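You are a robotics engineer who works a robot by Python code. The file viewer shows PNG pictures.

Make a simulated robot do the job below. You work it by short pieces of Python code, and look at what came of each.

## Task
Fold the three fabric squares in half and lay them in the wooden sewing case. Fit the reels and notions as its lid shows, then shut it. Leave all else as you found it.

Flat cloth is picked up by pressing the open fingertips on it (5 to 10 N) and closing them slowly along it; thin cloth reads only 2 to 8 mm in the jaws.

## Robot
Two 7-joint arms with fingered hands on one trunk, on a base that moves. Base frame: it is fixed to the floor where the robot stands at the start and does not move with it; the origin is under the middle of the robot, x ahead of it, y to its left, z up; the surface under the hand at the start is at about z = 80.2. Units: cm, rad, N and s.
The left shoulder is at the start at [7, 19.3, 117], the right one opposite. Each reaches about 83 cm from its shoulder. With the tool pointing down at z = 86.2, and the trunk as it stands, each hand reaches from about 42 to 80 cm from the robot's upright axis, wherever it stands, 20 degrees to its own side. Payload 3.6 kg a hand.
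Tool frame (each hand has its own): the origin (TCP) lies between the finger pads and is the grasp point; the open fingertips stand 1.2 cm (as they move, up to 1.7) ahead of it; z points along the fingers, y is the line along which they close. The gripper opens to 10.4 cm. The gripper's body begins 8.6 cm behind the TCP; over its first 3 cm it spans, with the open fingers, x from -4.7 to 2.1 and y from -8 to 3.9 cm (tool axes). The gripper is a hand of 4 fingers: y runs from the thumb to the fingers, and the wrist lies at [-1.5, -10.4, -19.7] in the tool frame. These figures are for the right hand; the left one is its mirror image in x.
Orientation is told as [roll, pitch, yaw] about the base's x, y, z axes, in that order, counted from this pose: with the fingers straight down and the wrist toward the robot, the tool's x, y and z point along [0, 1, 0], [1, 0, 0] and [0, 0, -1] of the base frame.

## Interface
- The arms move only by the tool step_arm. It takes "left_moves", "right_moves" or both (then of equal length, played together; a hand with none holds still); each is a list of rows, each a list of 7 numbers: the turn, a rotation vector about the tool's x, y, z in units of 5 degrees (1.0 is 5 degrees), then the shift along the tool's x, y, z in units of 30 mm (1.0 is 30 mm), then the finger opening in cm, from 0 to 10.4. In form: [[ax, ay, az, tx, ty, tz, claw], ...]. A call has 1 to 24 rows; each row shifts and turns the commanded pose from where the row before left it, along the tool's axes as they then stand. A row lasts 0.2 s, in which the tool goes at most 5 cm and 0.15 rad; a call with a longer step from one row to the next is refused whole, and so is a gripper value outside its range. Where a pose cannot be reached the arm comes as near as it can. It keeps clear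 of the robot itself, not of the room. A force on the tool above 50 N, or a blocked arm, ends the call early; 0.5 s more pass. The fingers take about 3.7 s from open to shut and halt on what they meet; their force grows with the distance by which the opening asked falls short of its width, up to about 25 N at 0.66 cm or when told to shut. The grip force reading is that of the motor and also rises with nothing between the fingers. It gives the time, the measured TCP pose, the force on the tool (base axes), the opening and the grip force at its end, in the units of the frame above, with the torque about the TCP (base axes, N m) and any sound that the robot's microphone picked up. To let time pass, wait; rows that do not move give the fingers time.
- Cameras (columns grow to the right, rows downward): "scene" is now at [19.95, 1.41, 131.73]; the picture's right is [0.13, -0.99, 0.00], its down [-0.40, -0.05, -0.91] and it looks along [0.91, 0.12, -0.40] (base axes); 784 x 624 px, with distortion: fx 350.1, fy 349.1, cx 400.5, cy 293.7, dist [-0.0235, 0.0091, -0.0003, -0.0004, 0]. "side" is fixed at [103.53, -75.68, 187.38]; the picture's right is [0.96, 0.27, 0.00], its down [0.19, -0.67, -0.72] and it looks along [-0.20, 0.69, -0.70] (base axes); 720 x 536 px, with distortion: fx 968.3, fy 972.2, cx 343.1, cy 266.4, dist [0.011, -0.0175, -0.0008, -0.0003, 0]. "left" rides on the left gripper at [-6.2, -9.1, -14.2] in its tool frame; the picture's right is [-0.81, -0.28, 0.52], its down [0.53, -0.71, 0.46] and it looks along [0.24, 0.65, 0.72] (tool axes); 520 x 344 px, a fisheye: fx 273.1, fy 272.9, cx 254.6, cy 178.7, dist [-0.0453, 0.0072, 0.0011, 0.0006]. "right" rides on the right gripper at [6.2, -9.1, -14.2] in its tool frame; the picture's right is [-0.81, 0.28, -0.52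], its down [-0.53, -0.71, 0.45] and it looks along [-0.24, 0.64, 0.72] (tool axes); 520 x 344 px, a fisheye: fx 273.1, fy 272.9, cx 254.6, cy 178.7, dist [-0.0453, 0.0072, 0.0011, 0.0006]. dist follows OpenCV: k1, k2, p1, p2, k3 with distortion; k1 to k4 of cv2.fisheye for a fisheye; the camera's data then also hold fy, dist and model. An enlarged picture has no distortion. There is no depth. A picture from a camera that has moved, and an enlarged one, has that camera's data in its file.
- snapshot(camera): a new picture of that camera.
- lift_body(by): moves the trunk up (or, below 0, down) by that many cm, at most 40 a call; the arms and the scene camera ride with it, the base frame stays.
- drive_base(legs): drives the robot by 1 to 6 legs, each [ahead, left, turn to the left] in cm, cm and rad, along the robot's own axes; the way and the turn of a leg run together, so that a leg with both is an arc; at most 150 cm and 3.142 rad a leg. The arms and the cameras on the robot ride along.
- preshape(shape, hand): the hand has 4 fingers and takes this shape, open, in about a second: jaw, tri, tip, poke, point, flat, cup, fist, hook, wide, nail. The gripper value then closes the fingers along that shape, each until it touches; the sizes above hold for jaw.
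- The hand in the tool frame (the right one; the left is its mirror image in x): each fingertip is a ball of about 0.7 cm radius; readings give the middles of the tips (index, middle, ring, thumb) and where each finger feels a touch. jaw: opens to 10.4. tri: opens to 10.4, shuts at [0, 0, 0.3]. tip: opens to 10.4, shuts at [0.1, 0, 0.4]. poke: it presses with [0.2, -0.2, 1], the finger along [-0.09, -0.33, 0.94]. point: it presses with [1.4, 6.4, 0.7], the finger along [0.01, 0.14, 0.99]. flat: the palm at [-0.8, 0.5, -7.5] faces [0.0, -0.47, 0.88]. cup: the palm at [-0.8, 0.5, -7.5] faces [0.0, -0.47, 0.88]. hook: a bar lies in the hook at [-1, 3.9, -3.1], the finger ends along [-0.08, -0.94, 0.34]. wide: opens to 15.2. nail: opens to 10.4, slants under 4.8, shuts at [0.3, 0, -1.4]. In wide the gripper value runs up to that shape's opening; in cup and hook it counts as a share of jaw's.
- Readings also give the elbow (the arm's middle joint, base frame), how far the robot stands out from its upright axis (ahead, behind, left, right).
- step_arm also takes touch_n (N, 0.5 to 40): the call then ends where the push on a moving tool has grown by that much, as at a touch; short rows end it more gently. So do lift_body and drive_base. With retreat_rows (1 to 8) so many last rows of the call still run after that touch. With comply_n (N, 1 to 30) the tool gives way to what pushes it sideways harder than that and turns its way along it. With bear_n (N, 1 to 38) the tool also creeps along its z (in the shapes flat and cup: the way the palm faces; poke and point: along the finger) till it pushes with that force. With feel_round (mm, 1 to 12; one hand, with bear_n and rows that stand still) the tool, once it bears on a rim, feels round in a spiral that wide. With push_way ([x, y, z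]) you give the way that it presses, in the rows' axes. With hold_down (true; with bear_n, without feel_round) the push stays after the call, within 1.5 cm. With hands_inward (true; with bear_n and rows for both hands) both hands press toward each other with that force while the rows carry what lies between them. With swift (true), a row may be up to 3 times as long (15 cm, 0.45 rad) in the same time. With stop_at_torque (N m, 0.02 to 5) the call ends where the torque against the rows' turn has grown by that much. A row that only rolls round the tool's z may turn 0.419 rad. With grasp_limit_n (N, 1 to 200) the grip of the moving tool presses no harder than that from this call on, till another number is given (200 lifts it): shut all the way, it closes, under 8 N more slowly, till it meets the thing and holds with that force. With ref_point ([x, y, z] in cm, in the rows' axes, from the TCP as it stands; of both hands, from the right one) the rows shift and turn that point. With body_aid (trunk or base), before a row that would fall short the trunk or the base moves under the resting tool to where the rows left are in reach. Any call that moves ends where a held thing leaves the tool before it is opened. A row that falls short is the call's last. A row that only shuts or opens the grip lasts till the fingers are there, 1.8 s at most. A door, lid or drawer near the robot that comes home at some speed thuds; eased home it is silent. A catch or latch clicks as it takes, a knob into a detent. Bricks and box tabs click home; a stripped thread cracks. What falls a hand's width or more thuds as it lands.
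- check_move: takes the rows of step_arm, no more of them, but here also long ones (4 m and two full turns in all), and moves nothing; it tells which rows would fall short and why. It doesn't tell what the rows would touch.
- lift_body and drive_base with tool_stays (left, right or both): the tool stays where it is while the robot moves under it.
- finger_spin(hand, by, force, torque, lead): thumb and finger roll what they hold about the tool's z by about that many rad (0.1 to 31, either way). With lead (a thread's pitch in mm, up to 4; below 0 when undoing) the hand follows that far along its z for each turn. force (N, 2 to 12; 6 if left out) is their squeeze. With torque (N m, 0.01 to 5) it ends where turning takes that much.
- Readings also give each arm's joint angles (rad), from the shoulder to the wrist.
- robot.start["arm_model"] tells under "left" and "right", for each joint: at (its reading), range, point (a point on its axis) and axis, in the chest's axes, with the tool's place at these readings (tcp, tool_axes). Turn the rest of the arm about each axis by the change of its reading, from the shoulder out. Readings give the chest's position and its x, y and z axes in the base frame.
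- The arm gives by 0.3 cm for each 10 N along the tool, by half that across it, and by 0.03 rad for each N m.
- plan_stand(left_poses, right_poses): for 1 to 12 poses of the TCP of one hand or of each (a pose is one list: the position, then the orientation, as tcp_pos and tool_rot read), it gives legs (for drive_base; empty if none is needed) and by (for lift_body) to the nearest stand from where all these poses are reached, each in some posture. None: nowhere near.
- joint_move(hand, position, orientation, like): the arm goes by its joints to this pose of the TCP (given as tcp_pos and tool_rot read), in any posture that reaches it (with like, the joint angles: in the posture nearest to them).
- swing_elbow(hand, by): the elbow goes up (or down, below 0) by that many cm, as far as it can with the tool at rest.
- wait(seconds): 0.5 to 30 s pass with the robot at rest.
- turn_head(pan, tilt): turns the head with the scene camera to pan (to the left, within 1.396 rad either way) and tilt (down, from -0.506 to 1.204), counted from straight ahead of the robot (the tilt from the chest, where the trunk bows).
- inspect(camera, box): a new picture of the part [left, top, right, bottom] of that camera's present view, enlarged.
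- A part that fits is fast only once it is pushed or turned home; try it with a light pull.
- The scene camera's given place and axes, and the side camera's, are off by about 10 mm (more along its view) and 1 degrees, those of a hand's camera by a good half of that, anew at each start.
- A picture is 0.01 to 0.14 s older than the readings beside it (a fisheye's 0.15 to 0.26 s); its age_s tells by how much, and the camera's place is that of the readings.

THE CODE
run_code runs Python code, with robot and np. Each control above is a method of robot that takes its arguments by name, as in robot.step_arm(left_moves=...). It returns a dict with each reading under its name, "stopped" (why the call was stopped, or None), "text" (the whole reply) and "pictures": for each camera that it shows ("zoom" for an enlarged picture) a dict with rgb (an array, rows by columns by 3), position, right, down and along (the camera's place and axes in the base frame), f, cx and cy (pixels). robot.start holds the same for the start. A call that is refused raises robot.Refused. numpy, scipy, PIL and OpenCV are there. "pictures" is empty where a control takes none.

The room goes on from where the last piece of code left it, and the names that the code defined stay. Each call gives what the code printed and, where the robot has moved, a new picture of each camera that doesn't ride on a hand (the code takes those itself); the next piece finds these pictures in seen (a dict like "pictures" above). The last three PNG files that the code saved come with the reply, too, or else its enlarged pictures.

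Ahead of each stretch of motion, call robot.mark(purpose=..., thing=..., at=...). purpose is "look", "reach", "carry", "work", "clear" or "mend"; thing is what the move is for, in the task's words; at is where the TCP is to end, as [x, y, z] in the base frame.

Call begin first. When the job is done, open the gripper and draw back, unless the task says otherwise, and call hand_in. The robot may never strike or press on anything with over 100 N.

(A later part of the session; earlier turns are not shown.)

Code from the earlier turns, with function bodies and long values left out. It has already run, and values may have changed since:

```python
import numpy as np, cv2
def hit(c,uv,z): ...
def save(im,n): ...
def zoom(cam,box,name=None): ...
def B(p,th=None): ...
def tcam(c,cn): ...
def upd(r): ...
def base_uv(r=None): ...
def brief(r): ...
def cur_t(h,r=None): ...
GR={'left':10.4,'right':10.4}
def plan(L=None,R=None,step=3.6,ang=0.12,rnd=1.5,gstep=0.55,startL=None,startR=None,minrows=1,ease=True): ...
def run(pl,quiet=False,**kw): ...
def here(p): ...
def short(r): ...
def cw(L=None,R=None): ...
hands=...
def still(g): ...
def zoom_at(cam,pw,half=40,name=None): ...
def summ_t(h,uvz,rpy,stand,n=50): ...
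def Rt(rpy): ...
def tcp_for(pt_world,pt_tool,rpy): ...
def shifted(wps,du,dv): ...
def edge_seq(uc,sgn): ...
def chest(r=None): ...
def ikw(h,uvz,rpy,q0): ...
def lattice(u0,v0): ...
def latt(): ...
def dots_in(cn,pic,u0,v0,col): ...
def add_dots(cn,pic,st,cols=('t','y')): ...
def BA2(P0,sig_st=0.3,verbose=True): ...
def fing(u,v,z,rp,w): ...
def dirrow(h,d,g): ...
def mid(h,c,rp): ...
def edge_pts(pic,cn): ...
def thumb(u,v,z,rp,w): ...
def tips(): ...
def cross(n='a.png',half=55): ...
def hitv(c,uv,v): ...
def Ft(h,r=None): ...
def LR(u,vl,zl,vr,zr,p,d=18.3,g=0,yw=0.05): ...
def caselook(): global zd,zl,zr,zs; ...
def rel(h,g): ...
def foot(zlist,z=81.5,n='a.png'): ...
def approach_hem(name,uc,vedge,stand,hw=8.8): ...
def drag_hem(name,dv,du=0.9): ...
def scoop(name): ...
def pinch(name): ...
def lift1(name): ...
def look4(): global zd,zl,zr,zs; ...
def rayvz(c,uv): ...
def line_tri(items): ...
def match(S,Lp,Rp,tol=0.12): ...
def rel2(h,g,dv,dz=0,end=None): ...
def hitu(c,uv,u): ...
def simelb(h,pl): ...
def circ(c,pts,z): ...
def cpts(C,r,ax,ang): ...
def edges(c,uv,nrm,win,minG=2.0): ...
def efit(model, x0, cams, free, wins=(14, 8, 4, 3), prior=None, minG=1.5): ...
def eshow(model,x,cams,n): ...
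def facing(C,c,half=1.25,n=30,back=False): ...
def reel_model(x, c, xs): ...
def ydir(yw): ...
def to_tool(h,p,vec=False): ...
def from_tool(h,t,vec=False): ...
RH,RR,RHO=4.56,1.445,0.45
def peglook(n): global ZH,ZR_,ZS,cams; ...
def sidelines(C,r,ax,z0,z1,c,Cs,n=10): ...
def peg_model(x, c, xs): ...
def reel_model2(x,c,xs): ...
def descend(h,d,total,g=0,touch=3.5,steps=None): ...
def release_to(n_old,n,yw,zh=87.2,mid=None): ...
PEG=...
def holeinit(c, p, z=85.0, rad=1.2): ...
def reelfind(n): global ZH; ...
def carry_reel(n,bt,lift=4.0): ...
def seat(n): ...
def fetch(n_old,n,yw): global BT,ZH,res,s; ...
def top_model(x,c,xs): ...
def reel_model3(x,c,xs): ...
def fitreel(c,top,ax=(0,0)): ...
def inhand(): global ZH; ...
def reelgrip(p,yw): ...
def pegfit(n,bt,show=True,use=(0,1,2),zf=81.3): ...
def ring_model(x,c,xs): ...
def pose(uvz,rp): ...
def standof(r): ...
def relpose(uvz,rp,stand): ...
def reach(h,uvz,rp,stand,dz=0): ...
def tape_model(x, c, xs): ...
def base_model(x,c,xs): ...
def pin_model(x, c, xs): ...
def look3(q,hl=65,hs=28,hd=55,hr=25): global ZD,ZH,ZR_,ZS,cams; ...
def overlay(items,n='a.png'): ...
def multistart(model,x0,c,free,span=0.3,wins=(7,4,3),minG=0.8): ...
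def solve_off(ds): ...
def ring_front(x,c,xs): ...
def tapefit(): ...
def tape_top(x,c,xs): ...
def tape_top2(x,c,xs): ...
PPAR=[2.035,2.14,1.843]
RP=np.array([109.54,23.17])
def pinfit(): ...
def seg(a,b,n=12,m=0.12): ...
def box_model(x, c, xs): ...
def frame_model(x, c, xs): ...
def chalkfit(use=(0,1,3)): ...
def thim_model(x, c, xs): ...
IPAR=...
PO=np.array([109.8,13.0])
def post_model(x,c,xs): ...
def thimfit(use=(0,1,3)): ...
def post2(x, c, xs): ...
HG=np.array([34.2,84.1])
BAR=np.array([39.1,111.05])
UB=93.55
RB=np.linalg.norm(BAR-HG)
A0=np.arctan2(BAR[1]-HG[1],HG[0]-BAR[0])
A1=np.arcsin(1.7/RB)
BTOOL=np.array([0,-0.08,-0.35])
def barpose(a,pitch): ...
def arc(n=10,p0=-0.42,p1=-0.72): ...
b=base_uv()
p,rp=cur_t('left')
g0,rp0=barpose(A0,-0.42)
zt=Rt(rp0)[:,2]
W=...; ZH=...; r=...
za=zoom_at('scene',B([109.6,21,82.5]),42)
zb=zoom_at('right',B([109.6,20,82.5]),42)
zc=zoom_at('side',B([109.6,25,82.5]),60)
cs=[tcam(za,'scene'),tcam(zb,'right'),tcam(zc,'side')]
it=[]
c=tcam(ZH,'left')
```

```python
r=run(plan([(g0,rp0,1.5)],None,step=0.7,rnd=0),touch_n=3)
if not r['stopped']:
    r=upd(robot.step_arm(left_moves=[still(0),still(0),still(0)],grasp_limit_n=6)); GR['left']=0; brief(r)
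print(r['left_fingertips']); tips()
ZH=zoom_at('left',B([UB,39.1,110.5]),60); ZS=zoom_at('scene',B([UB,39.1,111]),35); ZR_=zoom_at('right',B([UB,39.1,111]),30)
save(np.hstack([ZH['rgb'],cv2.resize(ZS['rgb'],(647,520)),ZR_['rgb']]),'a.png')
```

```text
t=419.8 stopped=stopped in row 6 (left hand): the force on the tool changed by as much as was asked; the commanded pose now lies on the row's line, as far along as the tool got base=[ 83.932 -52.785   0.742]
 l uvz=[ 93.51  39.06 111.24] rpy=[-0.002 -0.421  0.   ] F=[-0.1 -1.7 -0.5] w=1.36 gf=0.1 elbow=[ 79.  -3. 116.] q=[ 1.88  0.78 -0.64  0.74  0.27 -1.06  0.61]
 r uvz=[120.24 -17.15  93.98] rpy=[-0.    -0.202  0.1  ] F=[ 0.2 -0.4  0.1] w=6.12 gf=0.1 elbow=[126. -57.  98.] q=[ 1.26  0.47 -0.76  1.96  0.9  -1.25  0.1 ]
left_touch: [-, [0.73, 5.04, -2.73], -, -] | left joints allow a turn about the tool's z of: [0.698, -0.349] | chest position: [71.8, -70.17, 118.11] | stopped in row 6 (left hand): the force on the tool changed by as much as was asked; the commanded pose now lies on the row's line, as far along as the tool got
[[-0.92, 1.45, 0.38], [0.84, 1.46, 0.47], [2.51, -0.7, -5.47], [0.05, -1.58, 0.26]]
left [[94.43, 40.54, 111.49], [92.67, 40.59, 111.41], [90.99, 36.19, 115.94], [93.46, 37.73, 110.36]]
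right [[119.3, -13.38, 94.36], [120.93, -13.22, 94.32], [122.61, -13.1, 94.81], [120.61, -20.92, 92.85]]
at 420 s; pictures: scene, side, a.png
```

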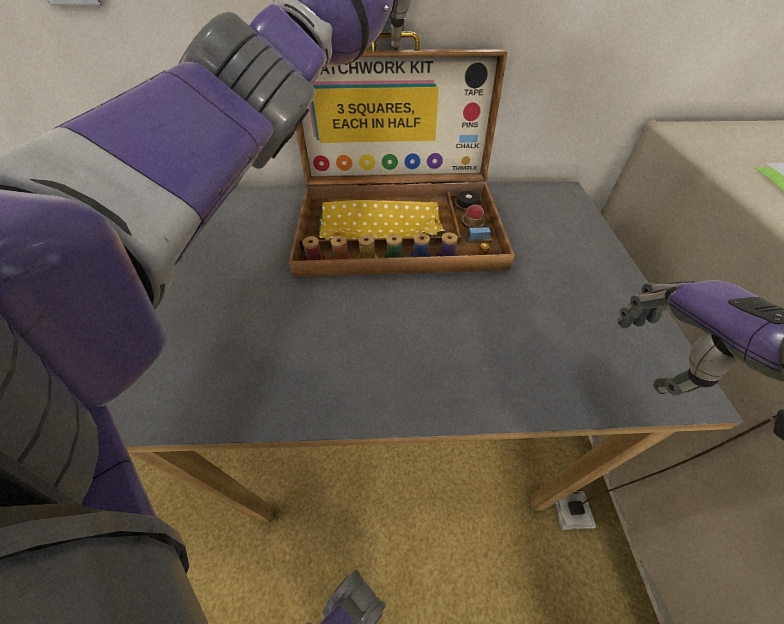

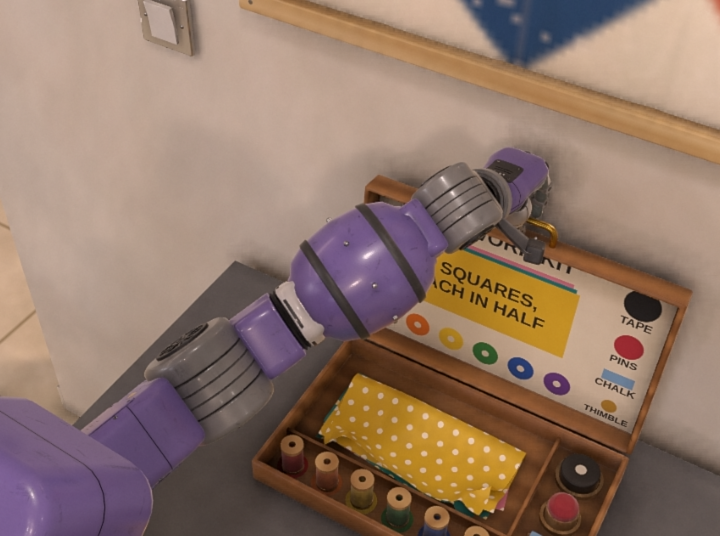

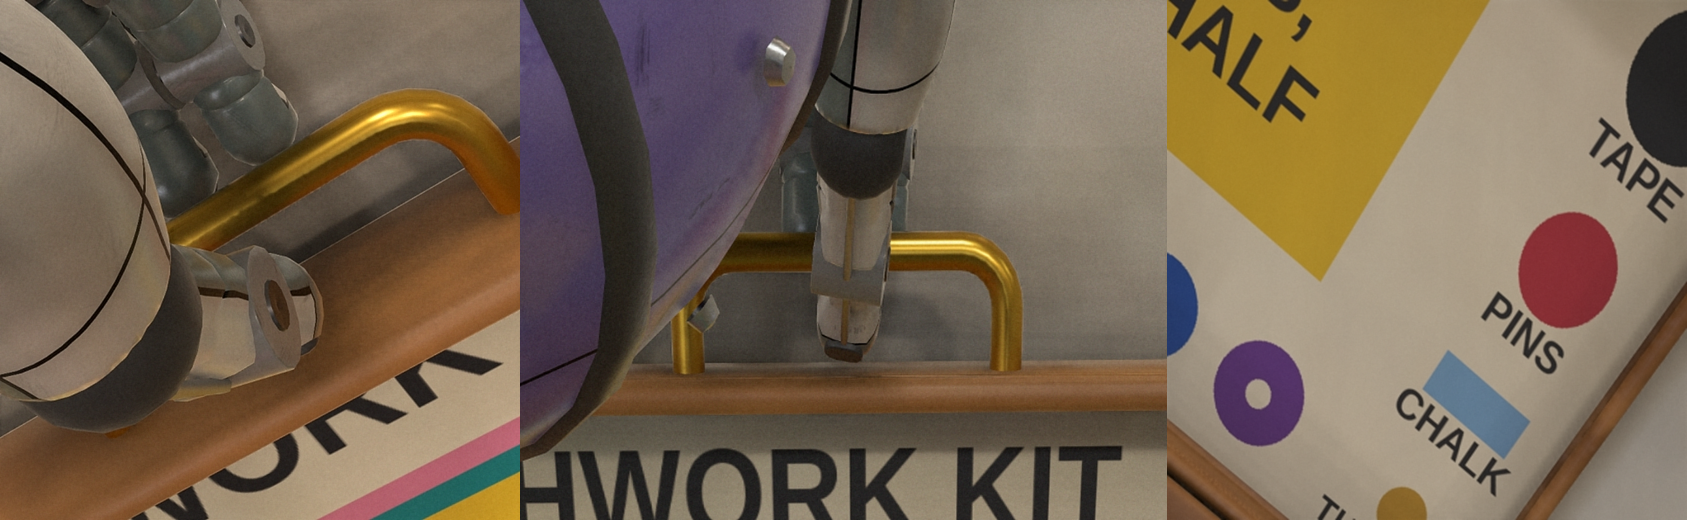

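```python
hands('a.png')
z1=zoom_at('scene',B([UB,39,111]),55,'b.png')
z2=zoom_at('side',B([UB,39,111]),60,'c.png')
print('bar in tool',to_tool('left',[UB,BAR[0],BAR[1]]))
```

```text
bar in tool [-0.04351324 -0.0431242   0.18895552]
at 420 s; pictures: a.png, b.png, c.png
```

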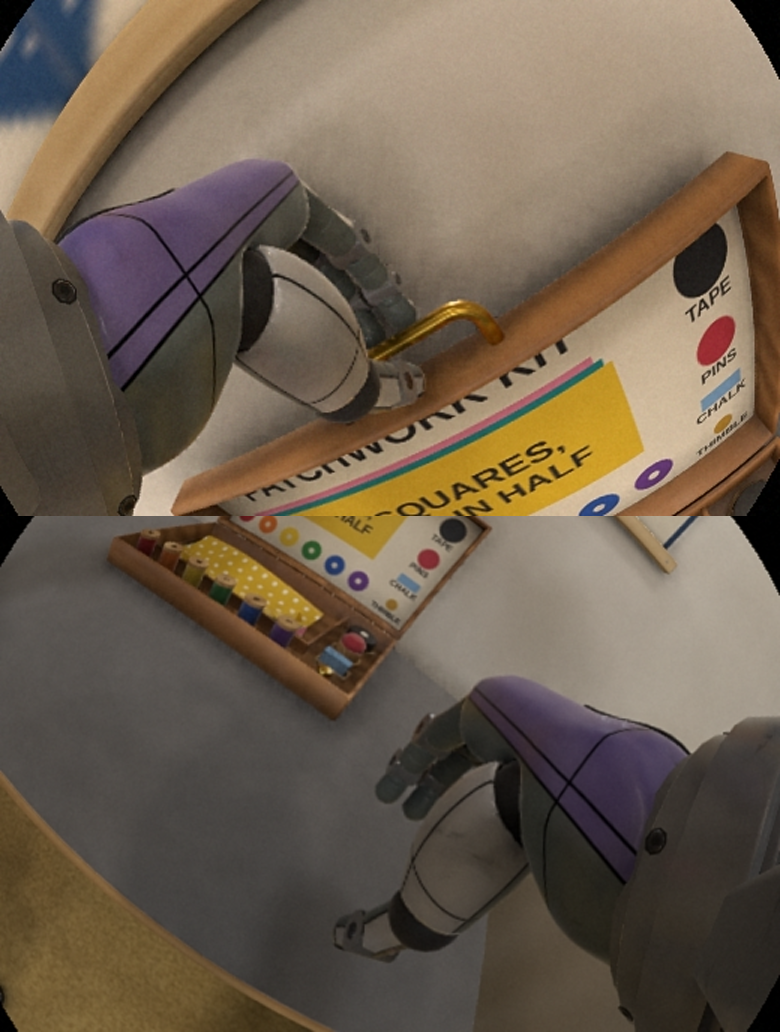

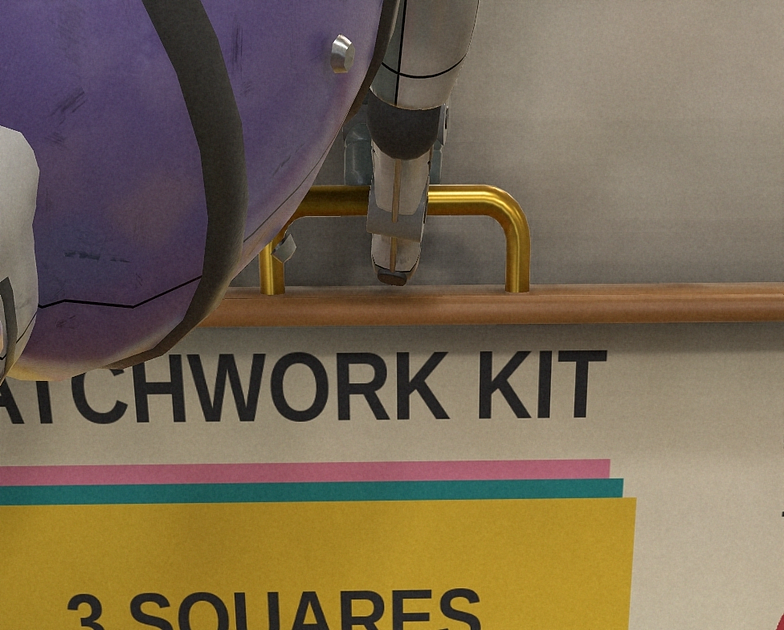

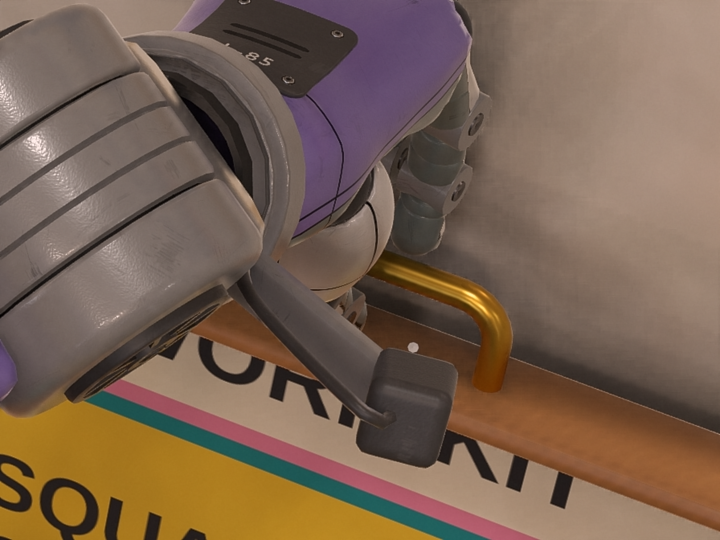

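```python
P0=-0.53
g0,rp0=barpose(A0,P0)
print(g0,rp0)
robot.mark(purpose='reach',thing='sewing case lid handle',at=[float(x) for x in B(g0)])
pl=plan(L=[(g0,rp0,1.5)],ang=0.05,step=0.4,rnd=0,ease=False)
print(len(pl[0]['left']))
r=run(pl,touch_n=4)
print('bar in tool',to_tool('left',[UB,BAR[0],BAR[1]]))
if not r['stopped']:
    r=upd(robot.step_arm(left_moves=[still(0),still(0),still(0)],grasp_limit_n=8)); GR['left']=0; brief(r); print(r['left_fingertips'],r['left_touch'])
hands('a.png')
z1=zoom_at('scene',B([UB,39,111]),55,'b.png')
z2=zoom_at('side',B([UB,39,111]),60,'c.png')
```

```text
[ 93.55        39.34596124 110.78846019] (0, -0.53, 0)
3
t=420.9 stopped=None base=[ 83.922 -52.788   0.742]
 l uvz=[ 93.64  39.38 110.87] rpy=[-0.002 -0.531  0.   ] F=[-0.1 -1.7  1. ] w=1.45 gf=0.1 elbow=[ 77.  -3. 113.] q=[ 1.78  0.83 -0.65  0.88  0.2  -1.01  0.73]
 r uvz=[120.23 -17.16  93.98] rpy=[-0.    -0.202  0.1  ] F=[-0.1 -0.3  0.1] w=6.12 gf=0.0 elbow=[126. -57.  98.] q=[ 1.26  0.47 -0.76  1.96  0.9  -1.25  0.1 ]
left_touch: [-, -, -, [-0.34, -1.68, 1.19]] | left joints allow a turn about the tool's z of: [0.873, -0.524] | chest position: [71.79, -70.17, 118.11]
bar in tool [ 0.08848171 -0.14798625 -0.29582791]
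t=423.1 stopped=None base=[ 83.932 -52.785   0.742]
 l uvz=[ 93.64  39.46 110.69] rpy=[-0.002 -0.529  0.   ] F=[ 1.  -3.  -1.8] w=0.00 gf=7.8 elbow=[ 77.  -3. 113.] q=[ 1.78  0.83 -0.65  0.87  0.2  -1.    0.73]
 r uvz=[120.26 -17.12  93.97] rpy=[-0.    -0.202  0.1  ] F=[ 0.1 -0.3  0.1] w=6.12 gf=0.1 elbow=[126. -57.  98.] q=[ 1.26  0.47 -0.76  1.96  0.9  -1.25  0.1 ]
left_mean force: [-0.36, -1.98, -0.57] | left_touch: [[-0.82, 0.23, -0.39], [0.84, 0.01, -0.23], -, [-0.03, -0.52, -0.39]] | right_mean force: [-0.08, -0.29, 0.04] | left joints allow a turn about the tool's z of: [0.873, -0.524] | chest position: [71.84, -70.13, 118.11]
[[-0.82, 0.46, 0.4], [0.83, 0.32, 0.21], [2.54, -0.47, -6.5], [0.01, -0.88, 0.25]] [[-0.82, 0.23, -0.39], [0.84, 0.01, -0.23], None, [-0.03, -0.52, -0.39]]
at 423 s; pictures: scene, side, a.png, b.png, c.png
```

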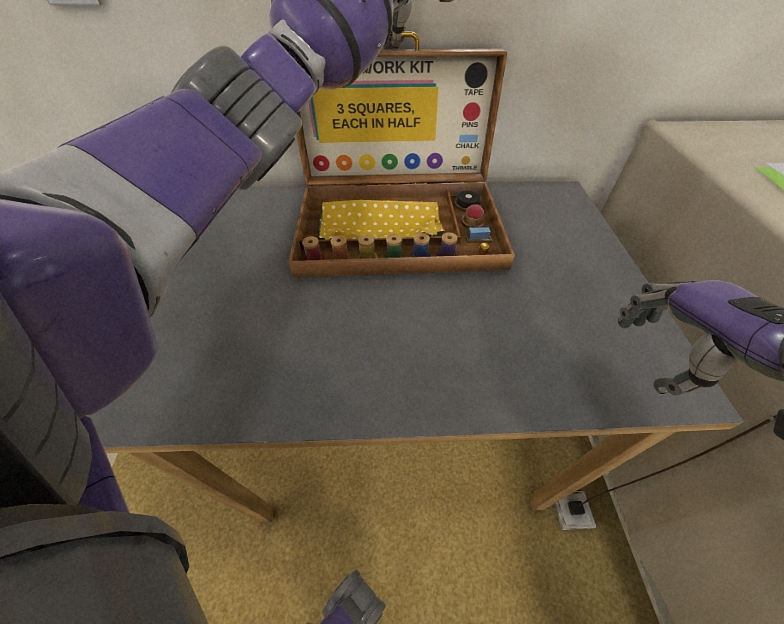

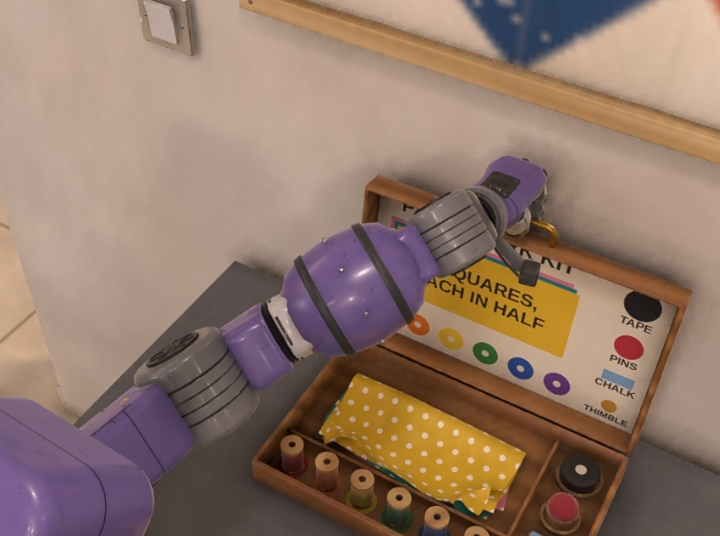

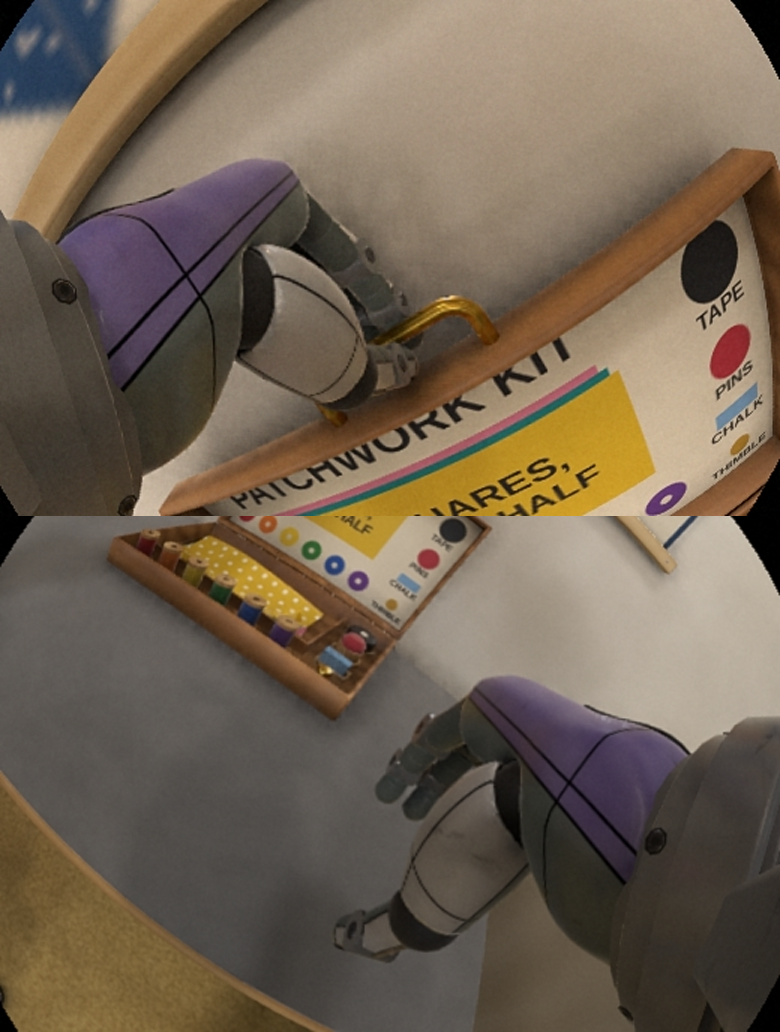

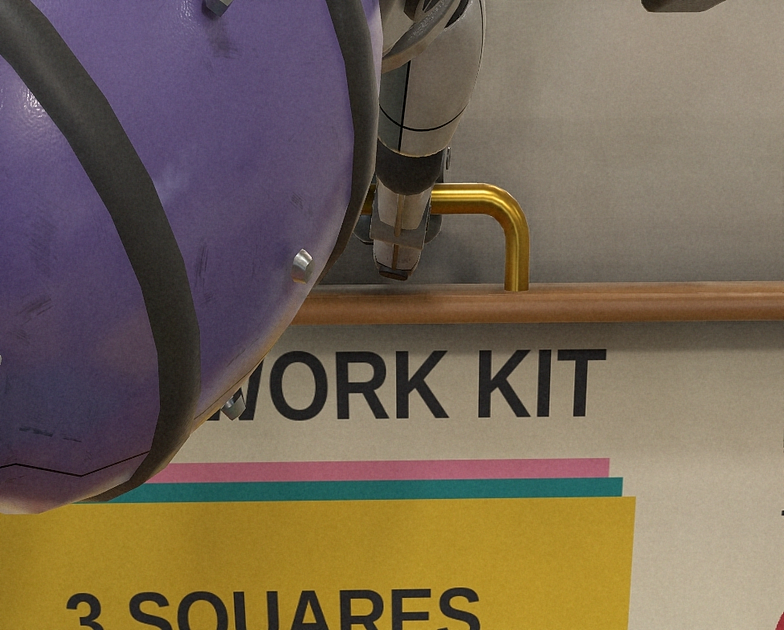

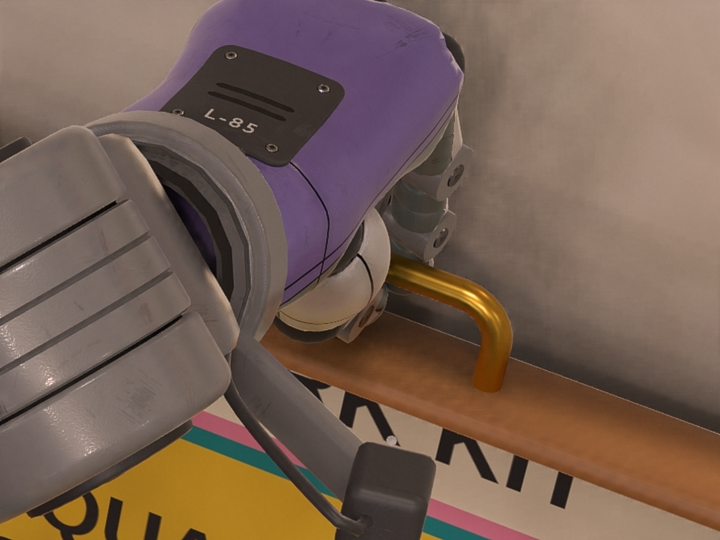

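```python
BTOOL=np.array([0,-0.12,-0.6])
bw=from_tool('left',BTOOL); print(bw)
UB=bw[0]; RB=float(np.hypot(bw[1]-HG[0],bw[2]-HG[1])); A0=float(np.arctan2(bw[2]-HG[1],-(bw[1]-HG[0]))); print(RB,np.degrees(A0),np.degrees(A1))
def pit(a): 
    f=(A0-a)/(A0-A1); return -0.53+(-0.74+0.53)*f
def seg(a0,a1,n=12): return [(*barpose(a,pit(a)),0) for a in np.linspace(a0,a1,n)[1:]]
ge,_=barpose(A1,pit(A1))
robot.mark(purpose='work',thing='sewing case lid',at=[float(x) for x in B(ge)])
AM=np.radians(45)
pl=plan(L=seg(A0,AM,16),step=1.8,rnd=0)
print(len(pl[0]['left']))
r=run(pl); print(r['left_fingertips'],r['left_touch'])
z1=zoom_at('scene',B([UB,20,92]),130,'b.png')
z2=zoom_at('side',B([UB,22,92]),200,'c.png')
```

```text
[ 93.63648657  39.05337652 111.14742583]
27.479419715210174 100.17286415307066 3.5581942612702613
17
t=427.0 stopped=None base=[ 83.932 -52.785   0.742]
 l uvz=[ 93.67  15.26 103.44] rpy=[-0.002 -0.651  0.002] F=[ 3.2  2.  -5.6] w=0.00 gf=7.9 elbow=[ 64.  -6. 108.] q=[ 1.12  1.21 -0.64  2.17  0.03 -1.67  1.41]
 r uvz=[120.28 -17.1   93.9 ] rpy=[ 0.002 -0.202  0.1  ] F=[ 0.8 -0.1  0.4] w=6.12 gf=0.1 elbow=[126. -57.  98.] q=[ 1.26  0.47 -0.76  1.97  0.9  -1.25  0.1 ]
left_touch: [[-1.01, 0.45, -0.37], [0.88, 0.05, -0.23], -, [0.0, -0.38, -0.38]] | left joints allow a turn about the tool's z of: [4.712, -3.316] | chest position: [71.89, -70.09, 118.01]
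[[-0.88, 0.5, 0.39], [0.94, 0.38, 0.23], [2.53, -0.36, -6.49], [0.03, -0.76, 0.32]] [[-1.01, 0.45, -0.37], [0.88, 0.05, -0.23], None, [0.0, -0.38, -0.38]]
at 427 s; pictures: scene, side, b.png, c.png
```

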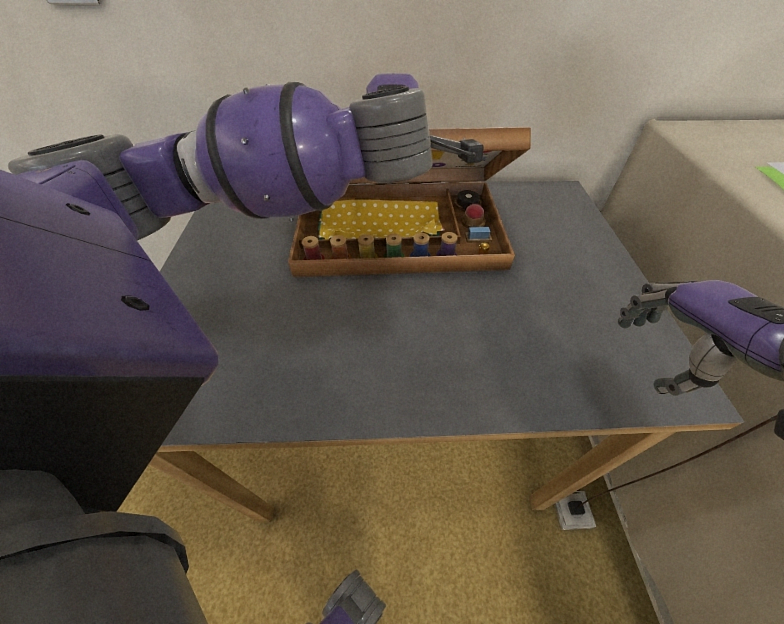

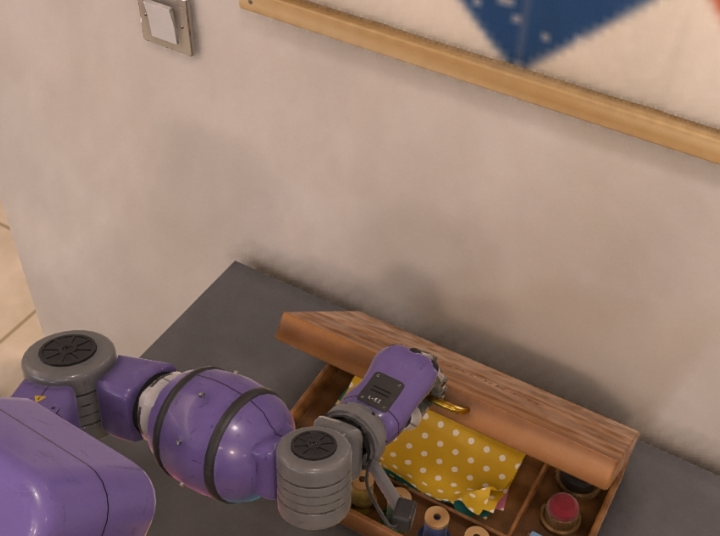

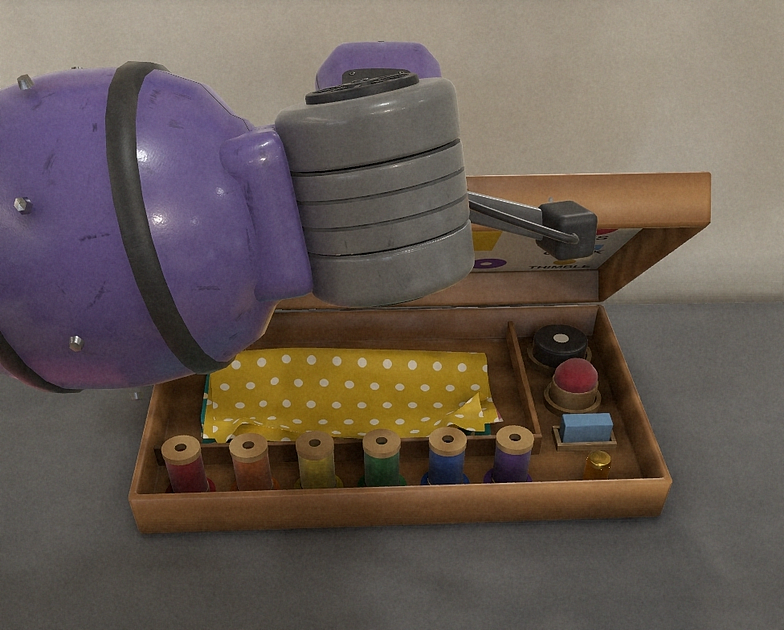

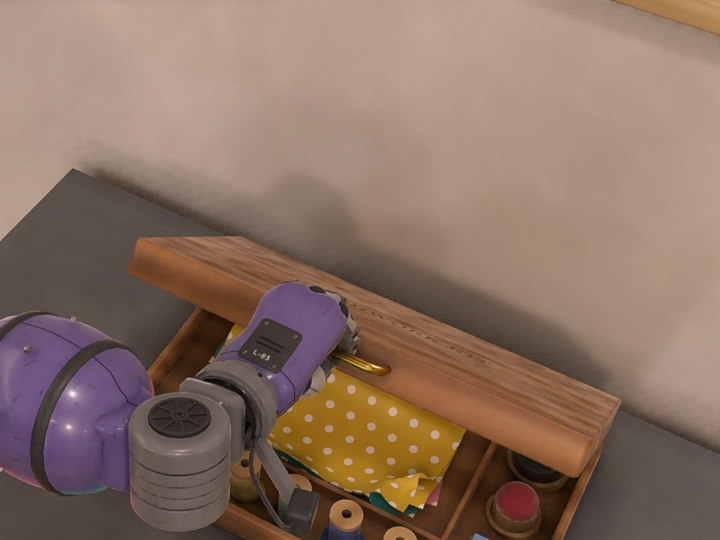

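```python
AN=np.radians(9)
pl=plan(L=seg(AM,AN,14),step=1.6,rnd=0)
print(len(pl[0]['left']))
r=run(pl); print(r['left_fingertips'],r['left_touch'])
if not r['stopped']:
    pl=plan(L=seg(AN,A1,6),step=0.4,rnd=0,ease=False)
    print(len(pl[0]['left']))
    r=run(pl,touch_n=5); print(r['left_fingertips'],r['left_touch'])
print('bar',from_tool('left',BTOOL))
z1=zoom_at('scene',B([UB,15,85]),130,'b.png')
z2=zoom_at('side',B([UB,22,88]),230,'c.png')
hands('a.png')
```

```text
13
t=430.0 stopped=None base=[ 83.922 -52.788   0.742]
 l uvz=[93.57  7.5  88.11] rpy=[ 0.005 -0.724  0.   ] F=[ 1.1 -0.  -2.9] w=0.00 gf=7.8 elbow=[ 64. -10. 101.] q=[ 0.81  1.04 -0.9   2.16 -0.48 -1.75  1.72]
 r uvz=[120.25 -17.12  93.96] rpy=[-0.    -0.202  0.1  ] F=[ 0.1 -0.5  0.1] w=6.12 gf=0.0 elbow=[126. -57.  98.] q=[ 1.26  0.47 -0.76  1.97  0.9  -1.25  0.1 ]
left_touch: [[-0.97, 0.27, -0.65], -, -, [0.09, -0.29, -0.45]] | left joints allow a turn about the tool's z of: [5.585, -3.316] | chest position: [71.84, -70.12, 118.07]
[[-0.93, 0.39, 0.36], [0.85, 0.2, 0.2], [2.53, -0.36, -6.49], [-0.04, -0.66, 0.33]] [[-0.97, 0.27, -0.65], None, None, [0.09, -0.29, -0.45]]
7
t=431.7 stopped=None base=[ 83.922 -52.788   0.742]
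 l uvz=[93.6   7.22 85.37] rpy=[-0.    -0.745 -0.002] F=[-0.2 -0.3 -0.2] w=0.00 gf=8.1 elbow=[ 64. -10. 100.] q=[ 0.79  1.01 -0.96  2.08 -0.55 -1.73  1.78]
 r uvz=[120.23 -17.15  93.98] rpy=[-0.    -0.202  0.1  ] F=[ 0.2 -0.3  0.1] w=6.12 gf=0.1 elbow=[126. -57.  98.] q=[ 1.26  0.47 -0.76  1.96  0.9  -1.25  0.1 ]
left_touch: [[-0.98, 0.39, -0.68], -, -, [0.09, -0.33, -0.42]] | left joints allow a turn about the tool's z of: [5.585, -3.316] | chest position: [71.8, -70.15, 118.13]
[[-0.93, 0.39, 0.36], [0.92, 0.23, 0.36], [2.53, -0.36, -6.49], [-0.04, -0.66, 0.33]] [[-0.98, 0.39, -0.68], None, None, [0.09, -0.33, -0.42]]
bar [93.59927531  6.72660833 85.72969612]
at 432 s; pictures: scene, side, b.png, c.png, a.png
```

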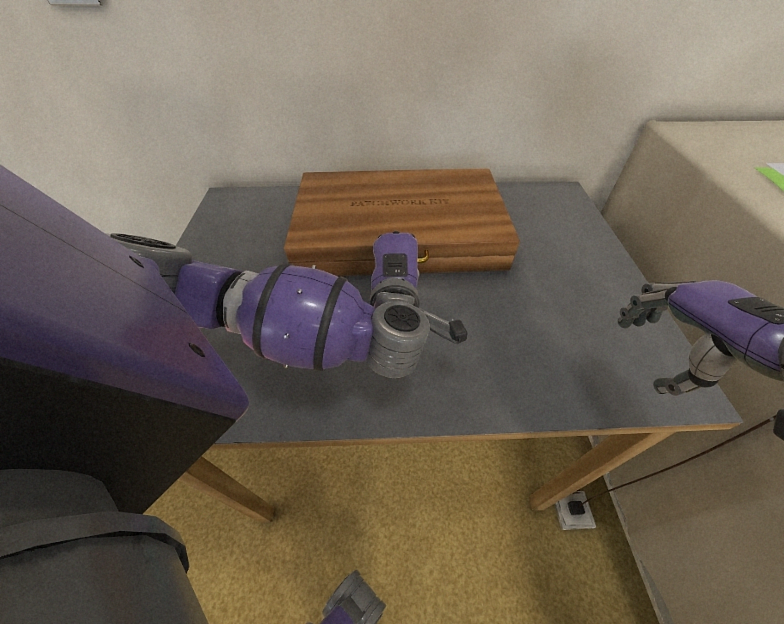

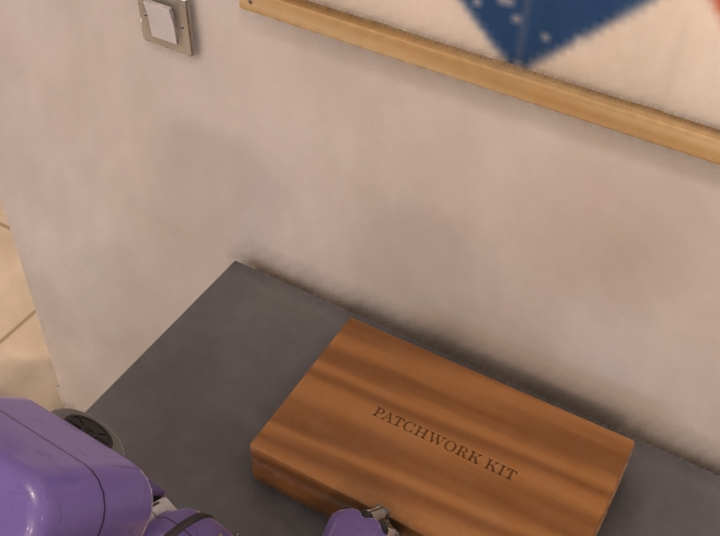

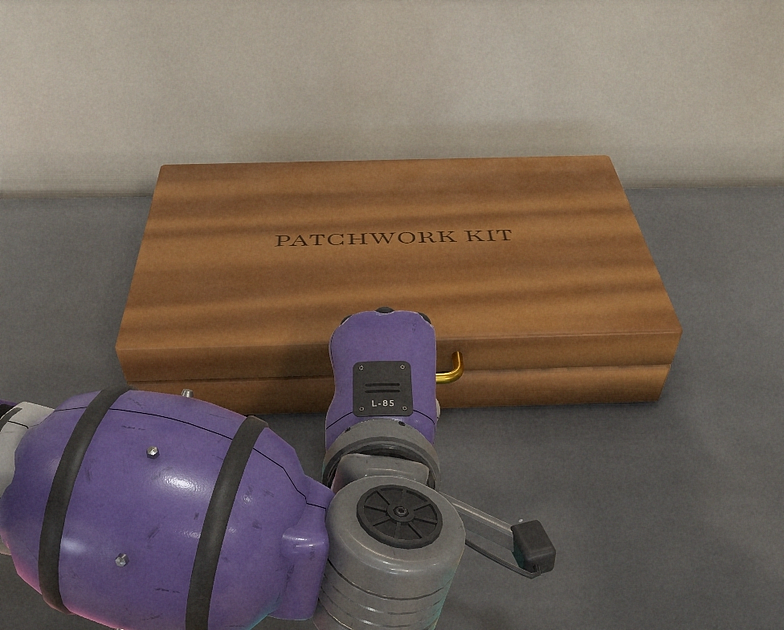

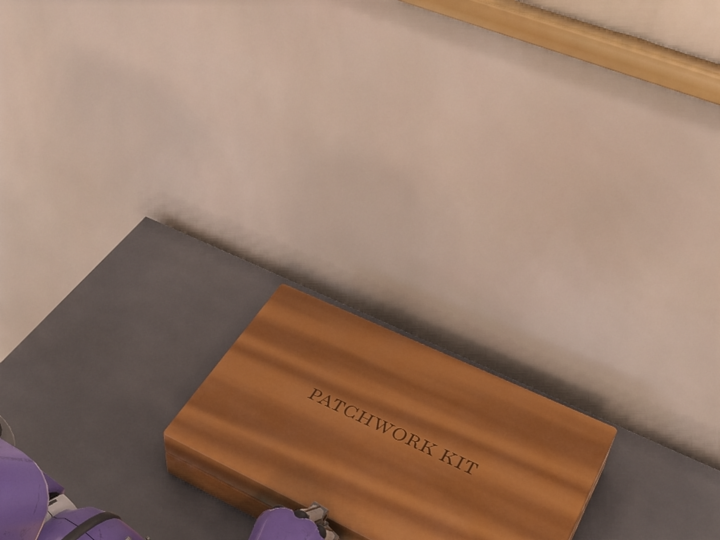

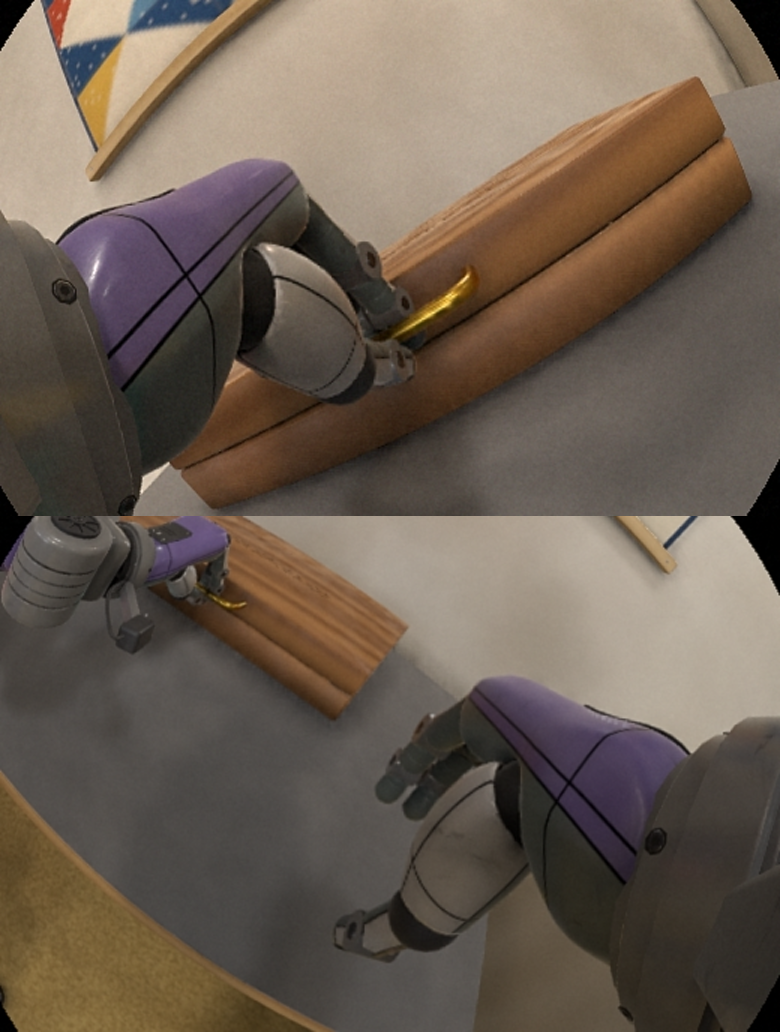

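```python
z=zoom('left',[400,40,520,160],'a.png')
z=zoom('right',[190,55,290,145],'b.png')
z=zoom_at('scene',B([111,9,84]),30,'c.png')
```

```text
at 432 s; pictures: a.png, b.png, c.png
```

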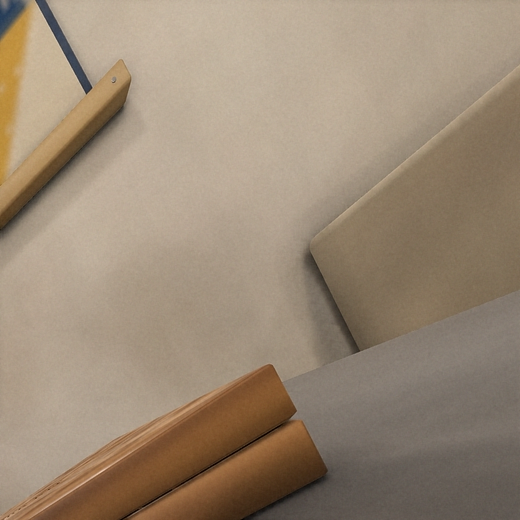

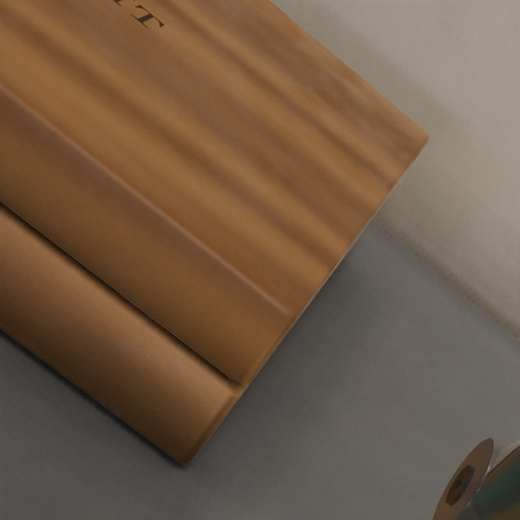

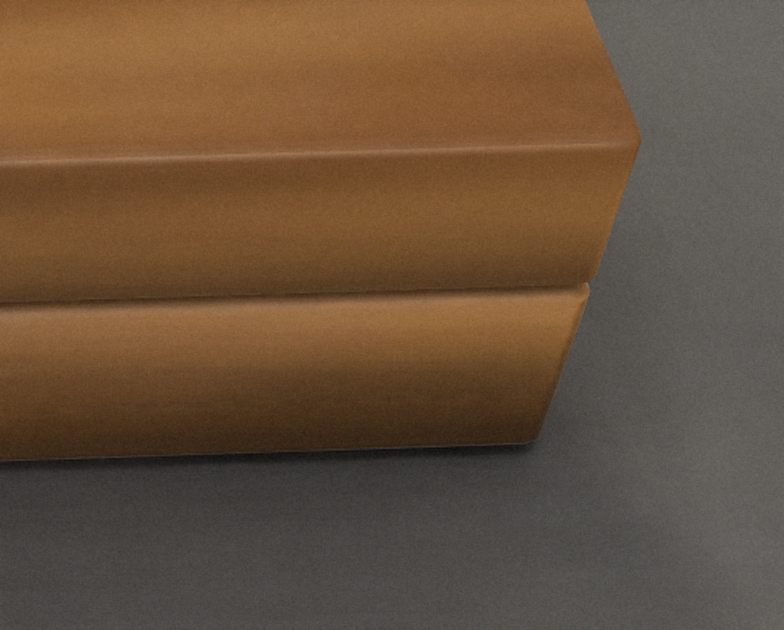

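```python
rows=[dirrow('left',[0,0,-0.12],0) for _ in range(4)]+[still(0),still(0),still(0)]
r=upd(robot.step_arm(left_moves=rows,touch_n=5)); brief(r); print(r['left_fingertips'],r['left_touch'])
z=zoom('left',[400,40,520,160],'a.png')
z=zoom('right',[190,55,290,145],'b.png')
z=zoom_at('scene',B([111,9,84]),30,'c.png')
```

```text
t=433.3 stopped=stopped in row 5 (left hand): the force on the tool changed by as much as was asked; the commanded pose now lies on the row's line, as far along as the tool got base=[ 83.932 -52.785   0.742]
 l uvz=[93.59  7.27 85.2 ] rpy=[-0.005 -0.747  0.004] F=[-0.1 -0.5  0.2] w=0.00 gf=7.5 elbow=[ 64. -10. 100.] q=[ 0.78  1.   -0.96  2.07 -0.56 -1.73  1.79]
 r uvz=[120.24 -17.15  93.97] rpy=[-0.    -0.202  0.1  ] F=[ 0.2 -0.1  0.1] w=6.12 gf=0.1 elbow=[126. -57.  98.] q=[ 1.26  0.47 -0.76  1.96  0.9  -1.25  0.1 ]
left_touch: [[-0.72, 0.29, -0.46], [0.84, 2.29, -0.11], -, -] | left joints allow a turn about the tool's z of: [5.585, -3.316] | chest position: [71.8, -70.16, 118.12] | stopped in row 5 (left hand): the force on the tool changed by as much as was asked; the commanded pose now lies on the row's line, as far along as the tool got
[[-0.93, 0.39, 0.36], [0.92, 0.23, 0.36], [2.53, -0.36, -6.49], [0.0, -0.53, 0.21]] [[-0.72, 0.29, -0.46], [0.84, 2.29, -0.11], None, None]
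at 433 s; pictures: scene, side, a.png, b.png, c.png
```

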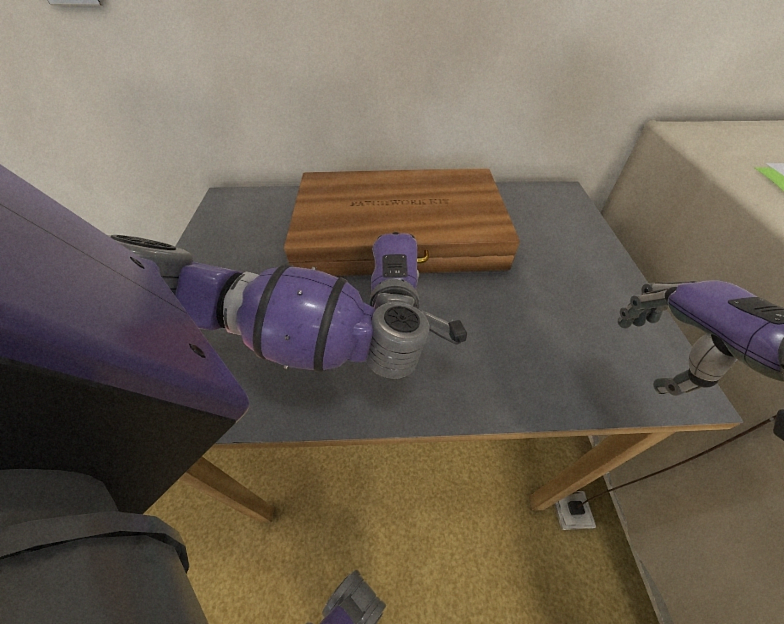

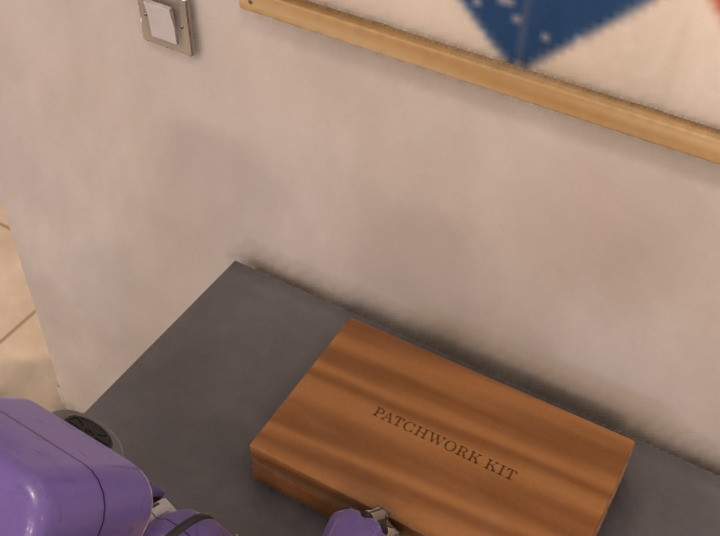

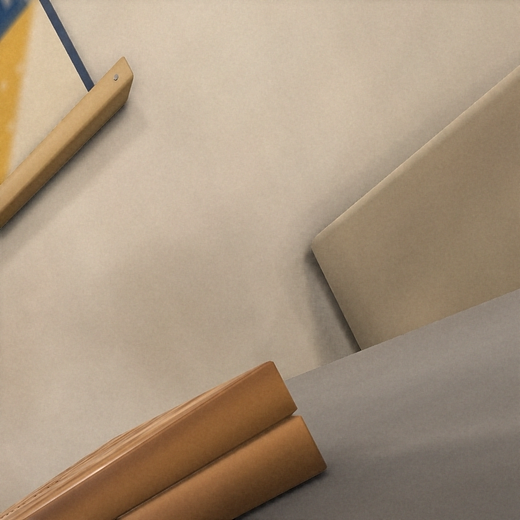

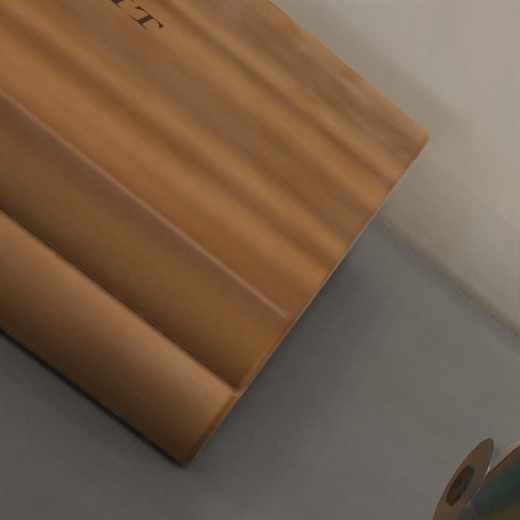

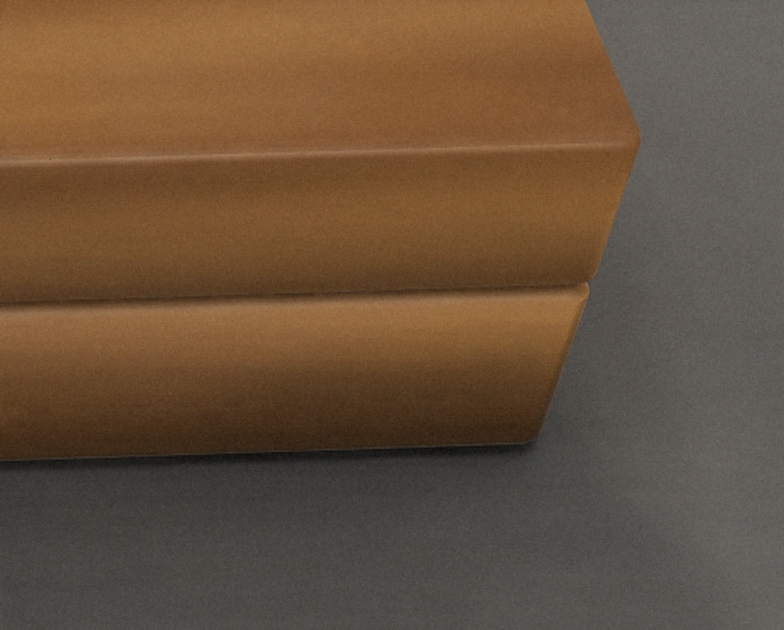

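```python
def trow(dy,dz,g): return [0,0,0,0,dy/3,dz/3,float(g)]
rel=[trow(-0.12,0,0.5),trow(-0.18,-0.08,1.0),trow(-0.15,-0.2,1.3),trow(0.05,-0.3,1.4),trow(0.22,-0.45,1.4),trow(0.13,-0.7,1.4),trow(0.05,-1.0,1.4)]
p,rp=cur_t('left')
p1=from_tool('left',[0,0.0,-2.73])
p2=from_tool('left',[0,0.3,-7])
pe=np.array([89,-4,99.])
pl=plan(L=[(p2,rp,2.8),(pe,(0,-0.55,0),6.0)],startL=(p1,rp,1.4),step=2.6,rnd=2)
rows=rel+pl[0]['left']+[still(6.0)]*2
print(len(rows))
c=robot.check_move(left_moves=rows); print(c['text'][:600])
```

```text
19
left hand would fall short: row 13, 14, 15, 16, 17 (row 13: joint 4, 6 at its end (1 is at the shoulder); short by 0.6 cm and 0.017 rad; the last pose is in reach with the trunk moved by 10.0 cm; with body_aid the robot looks for a place from which the rows are in reach)
left fingertips at the last pose, as now bent (base frame): [[86.0, -26.6, 98.7], [84.2, -26.3, 98.7], [81.6, -29.8, 104.2], [84.9, -27.2, 98.4]]
at 433 s; pictures: scene, side
```

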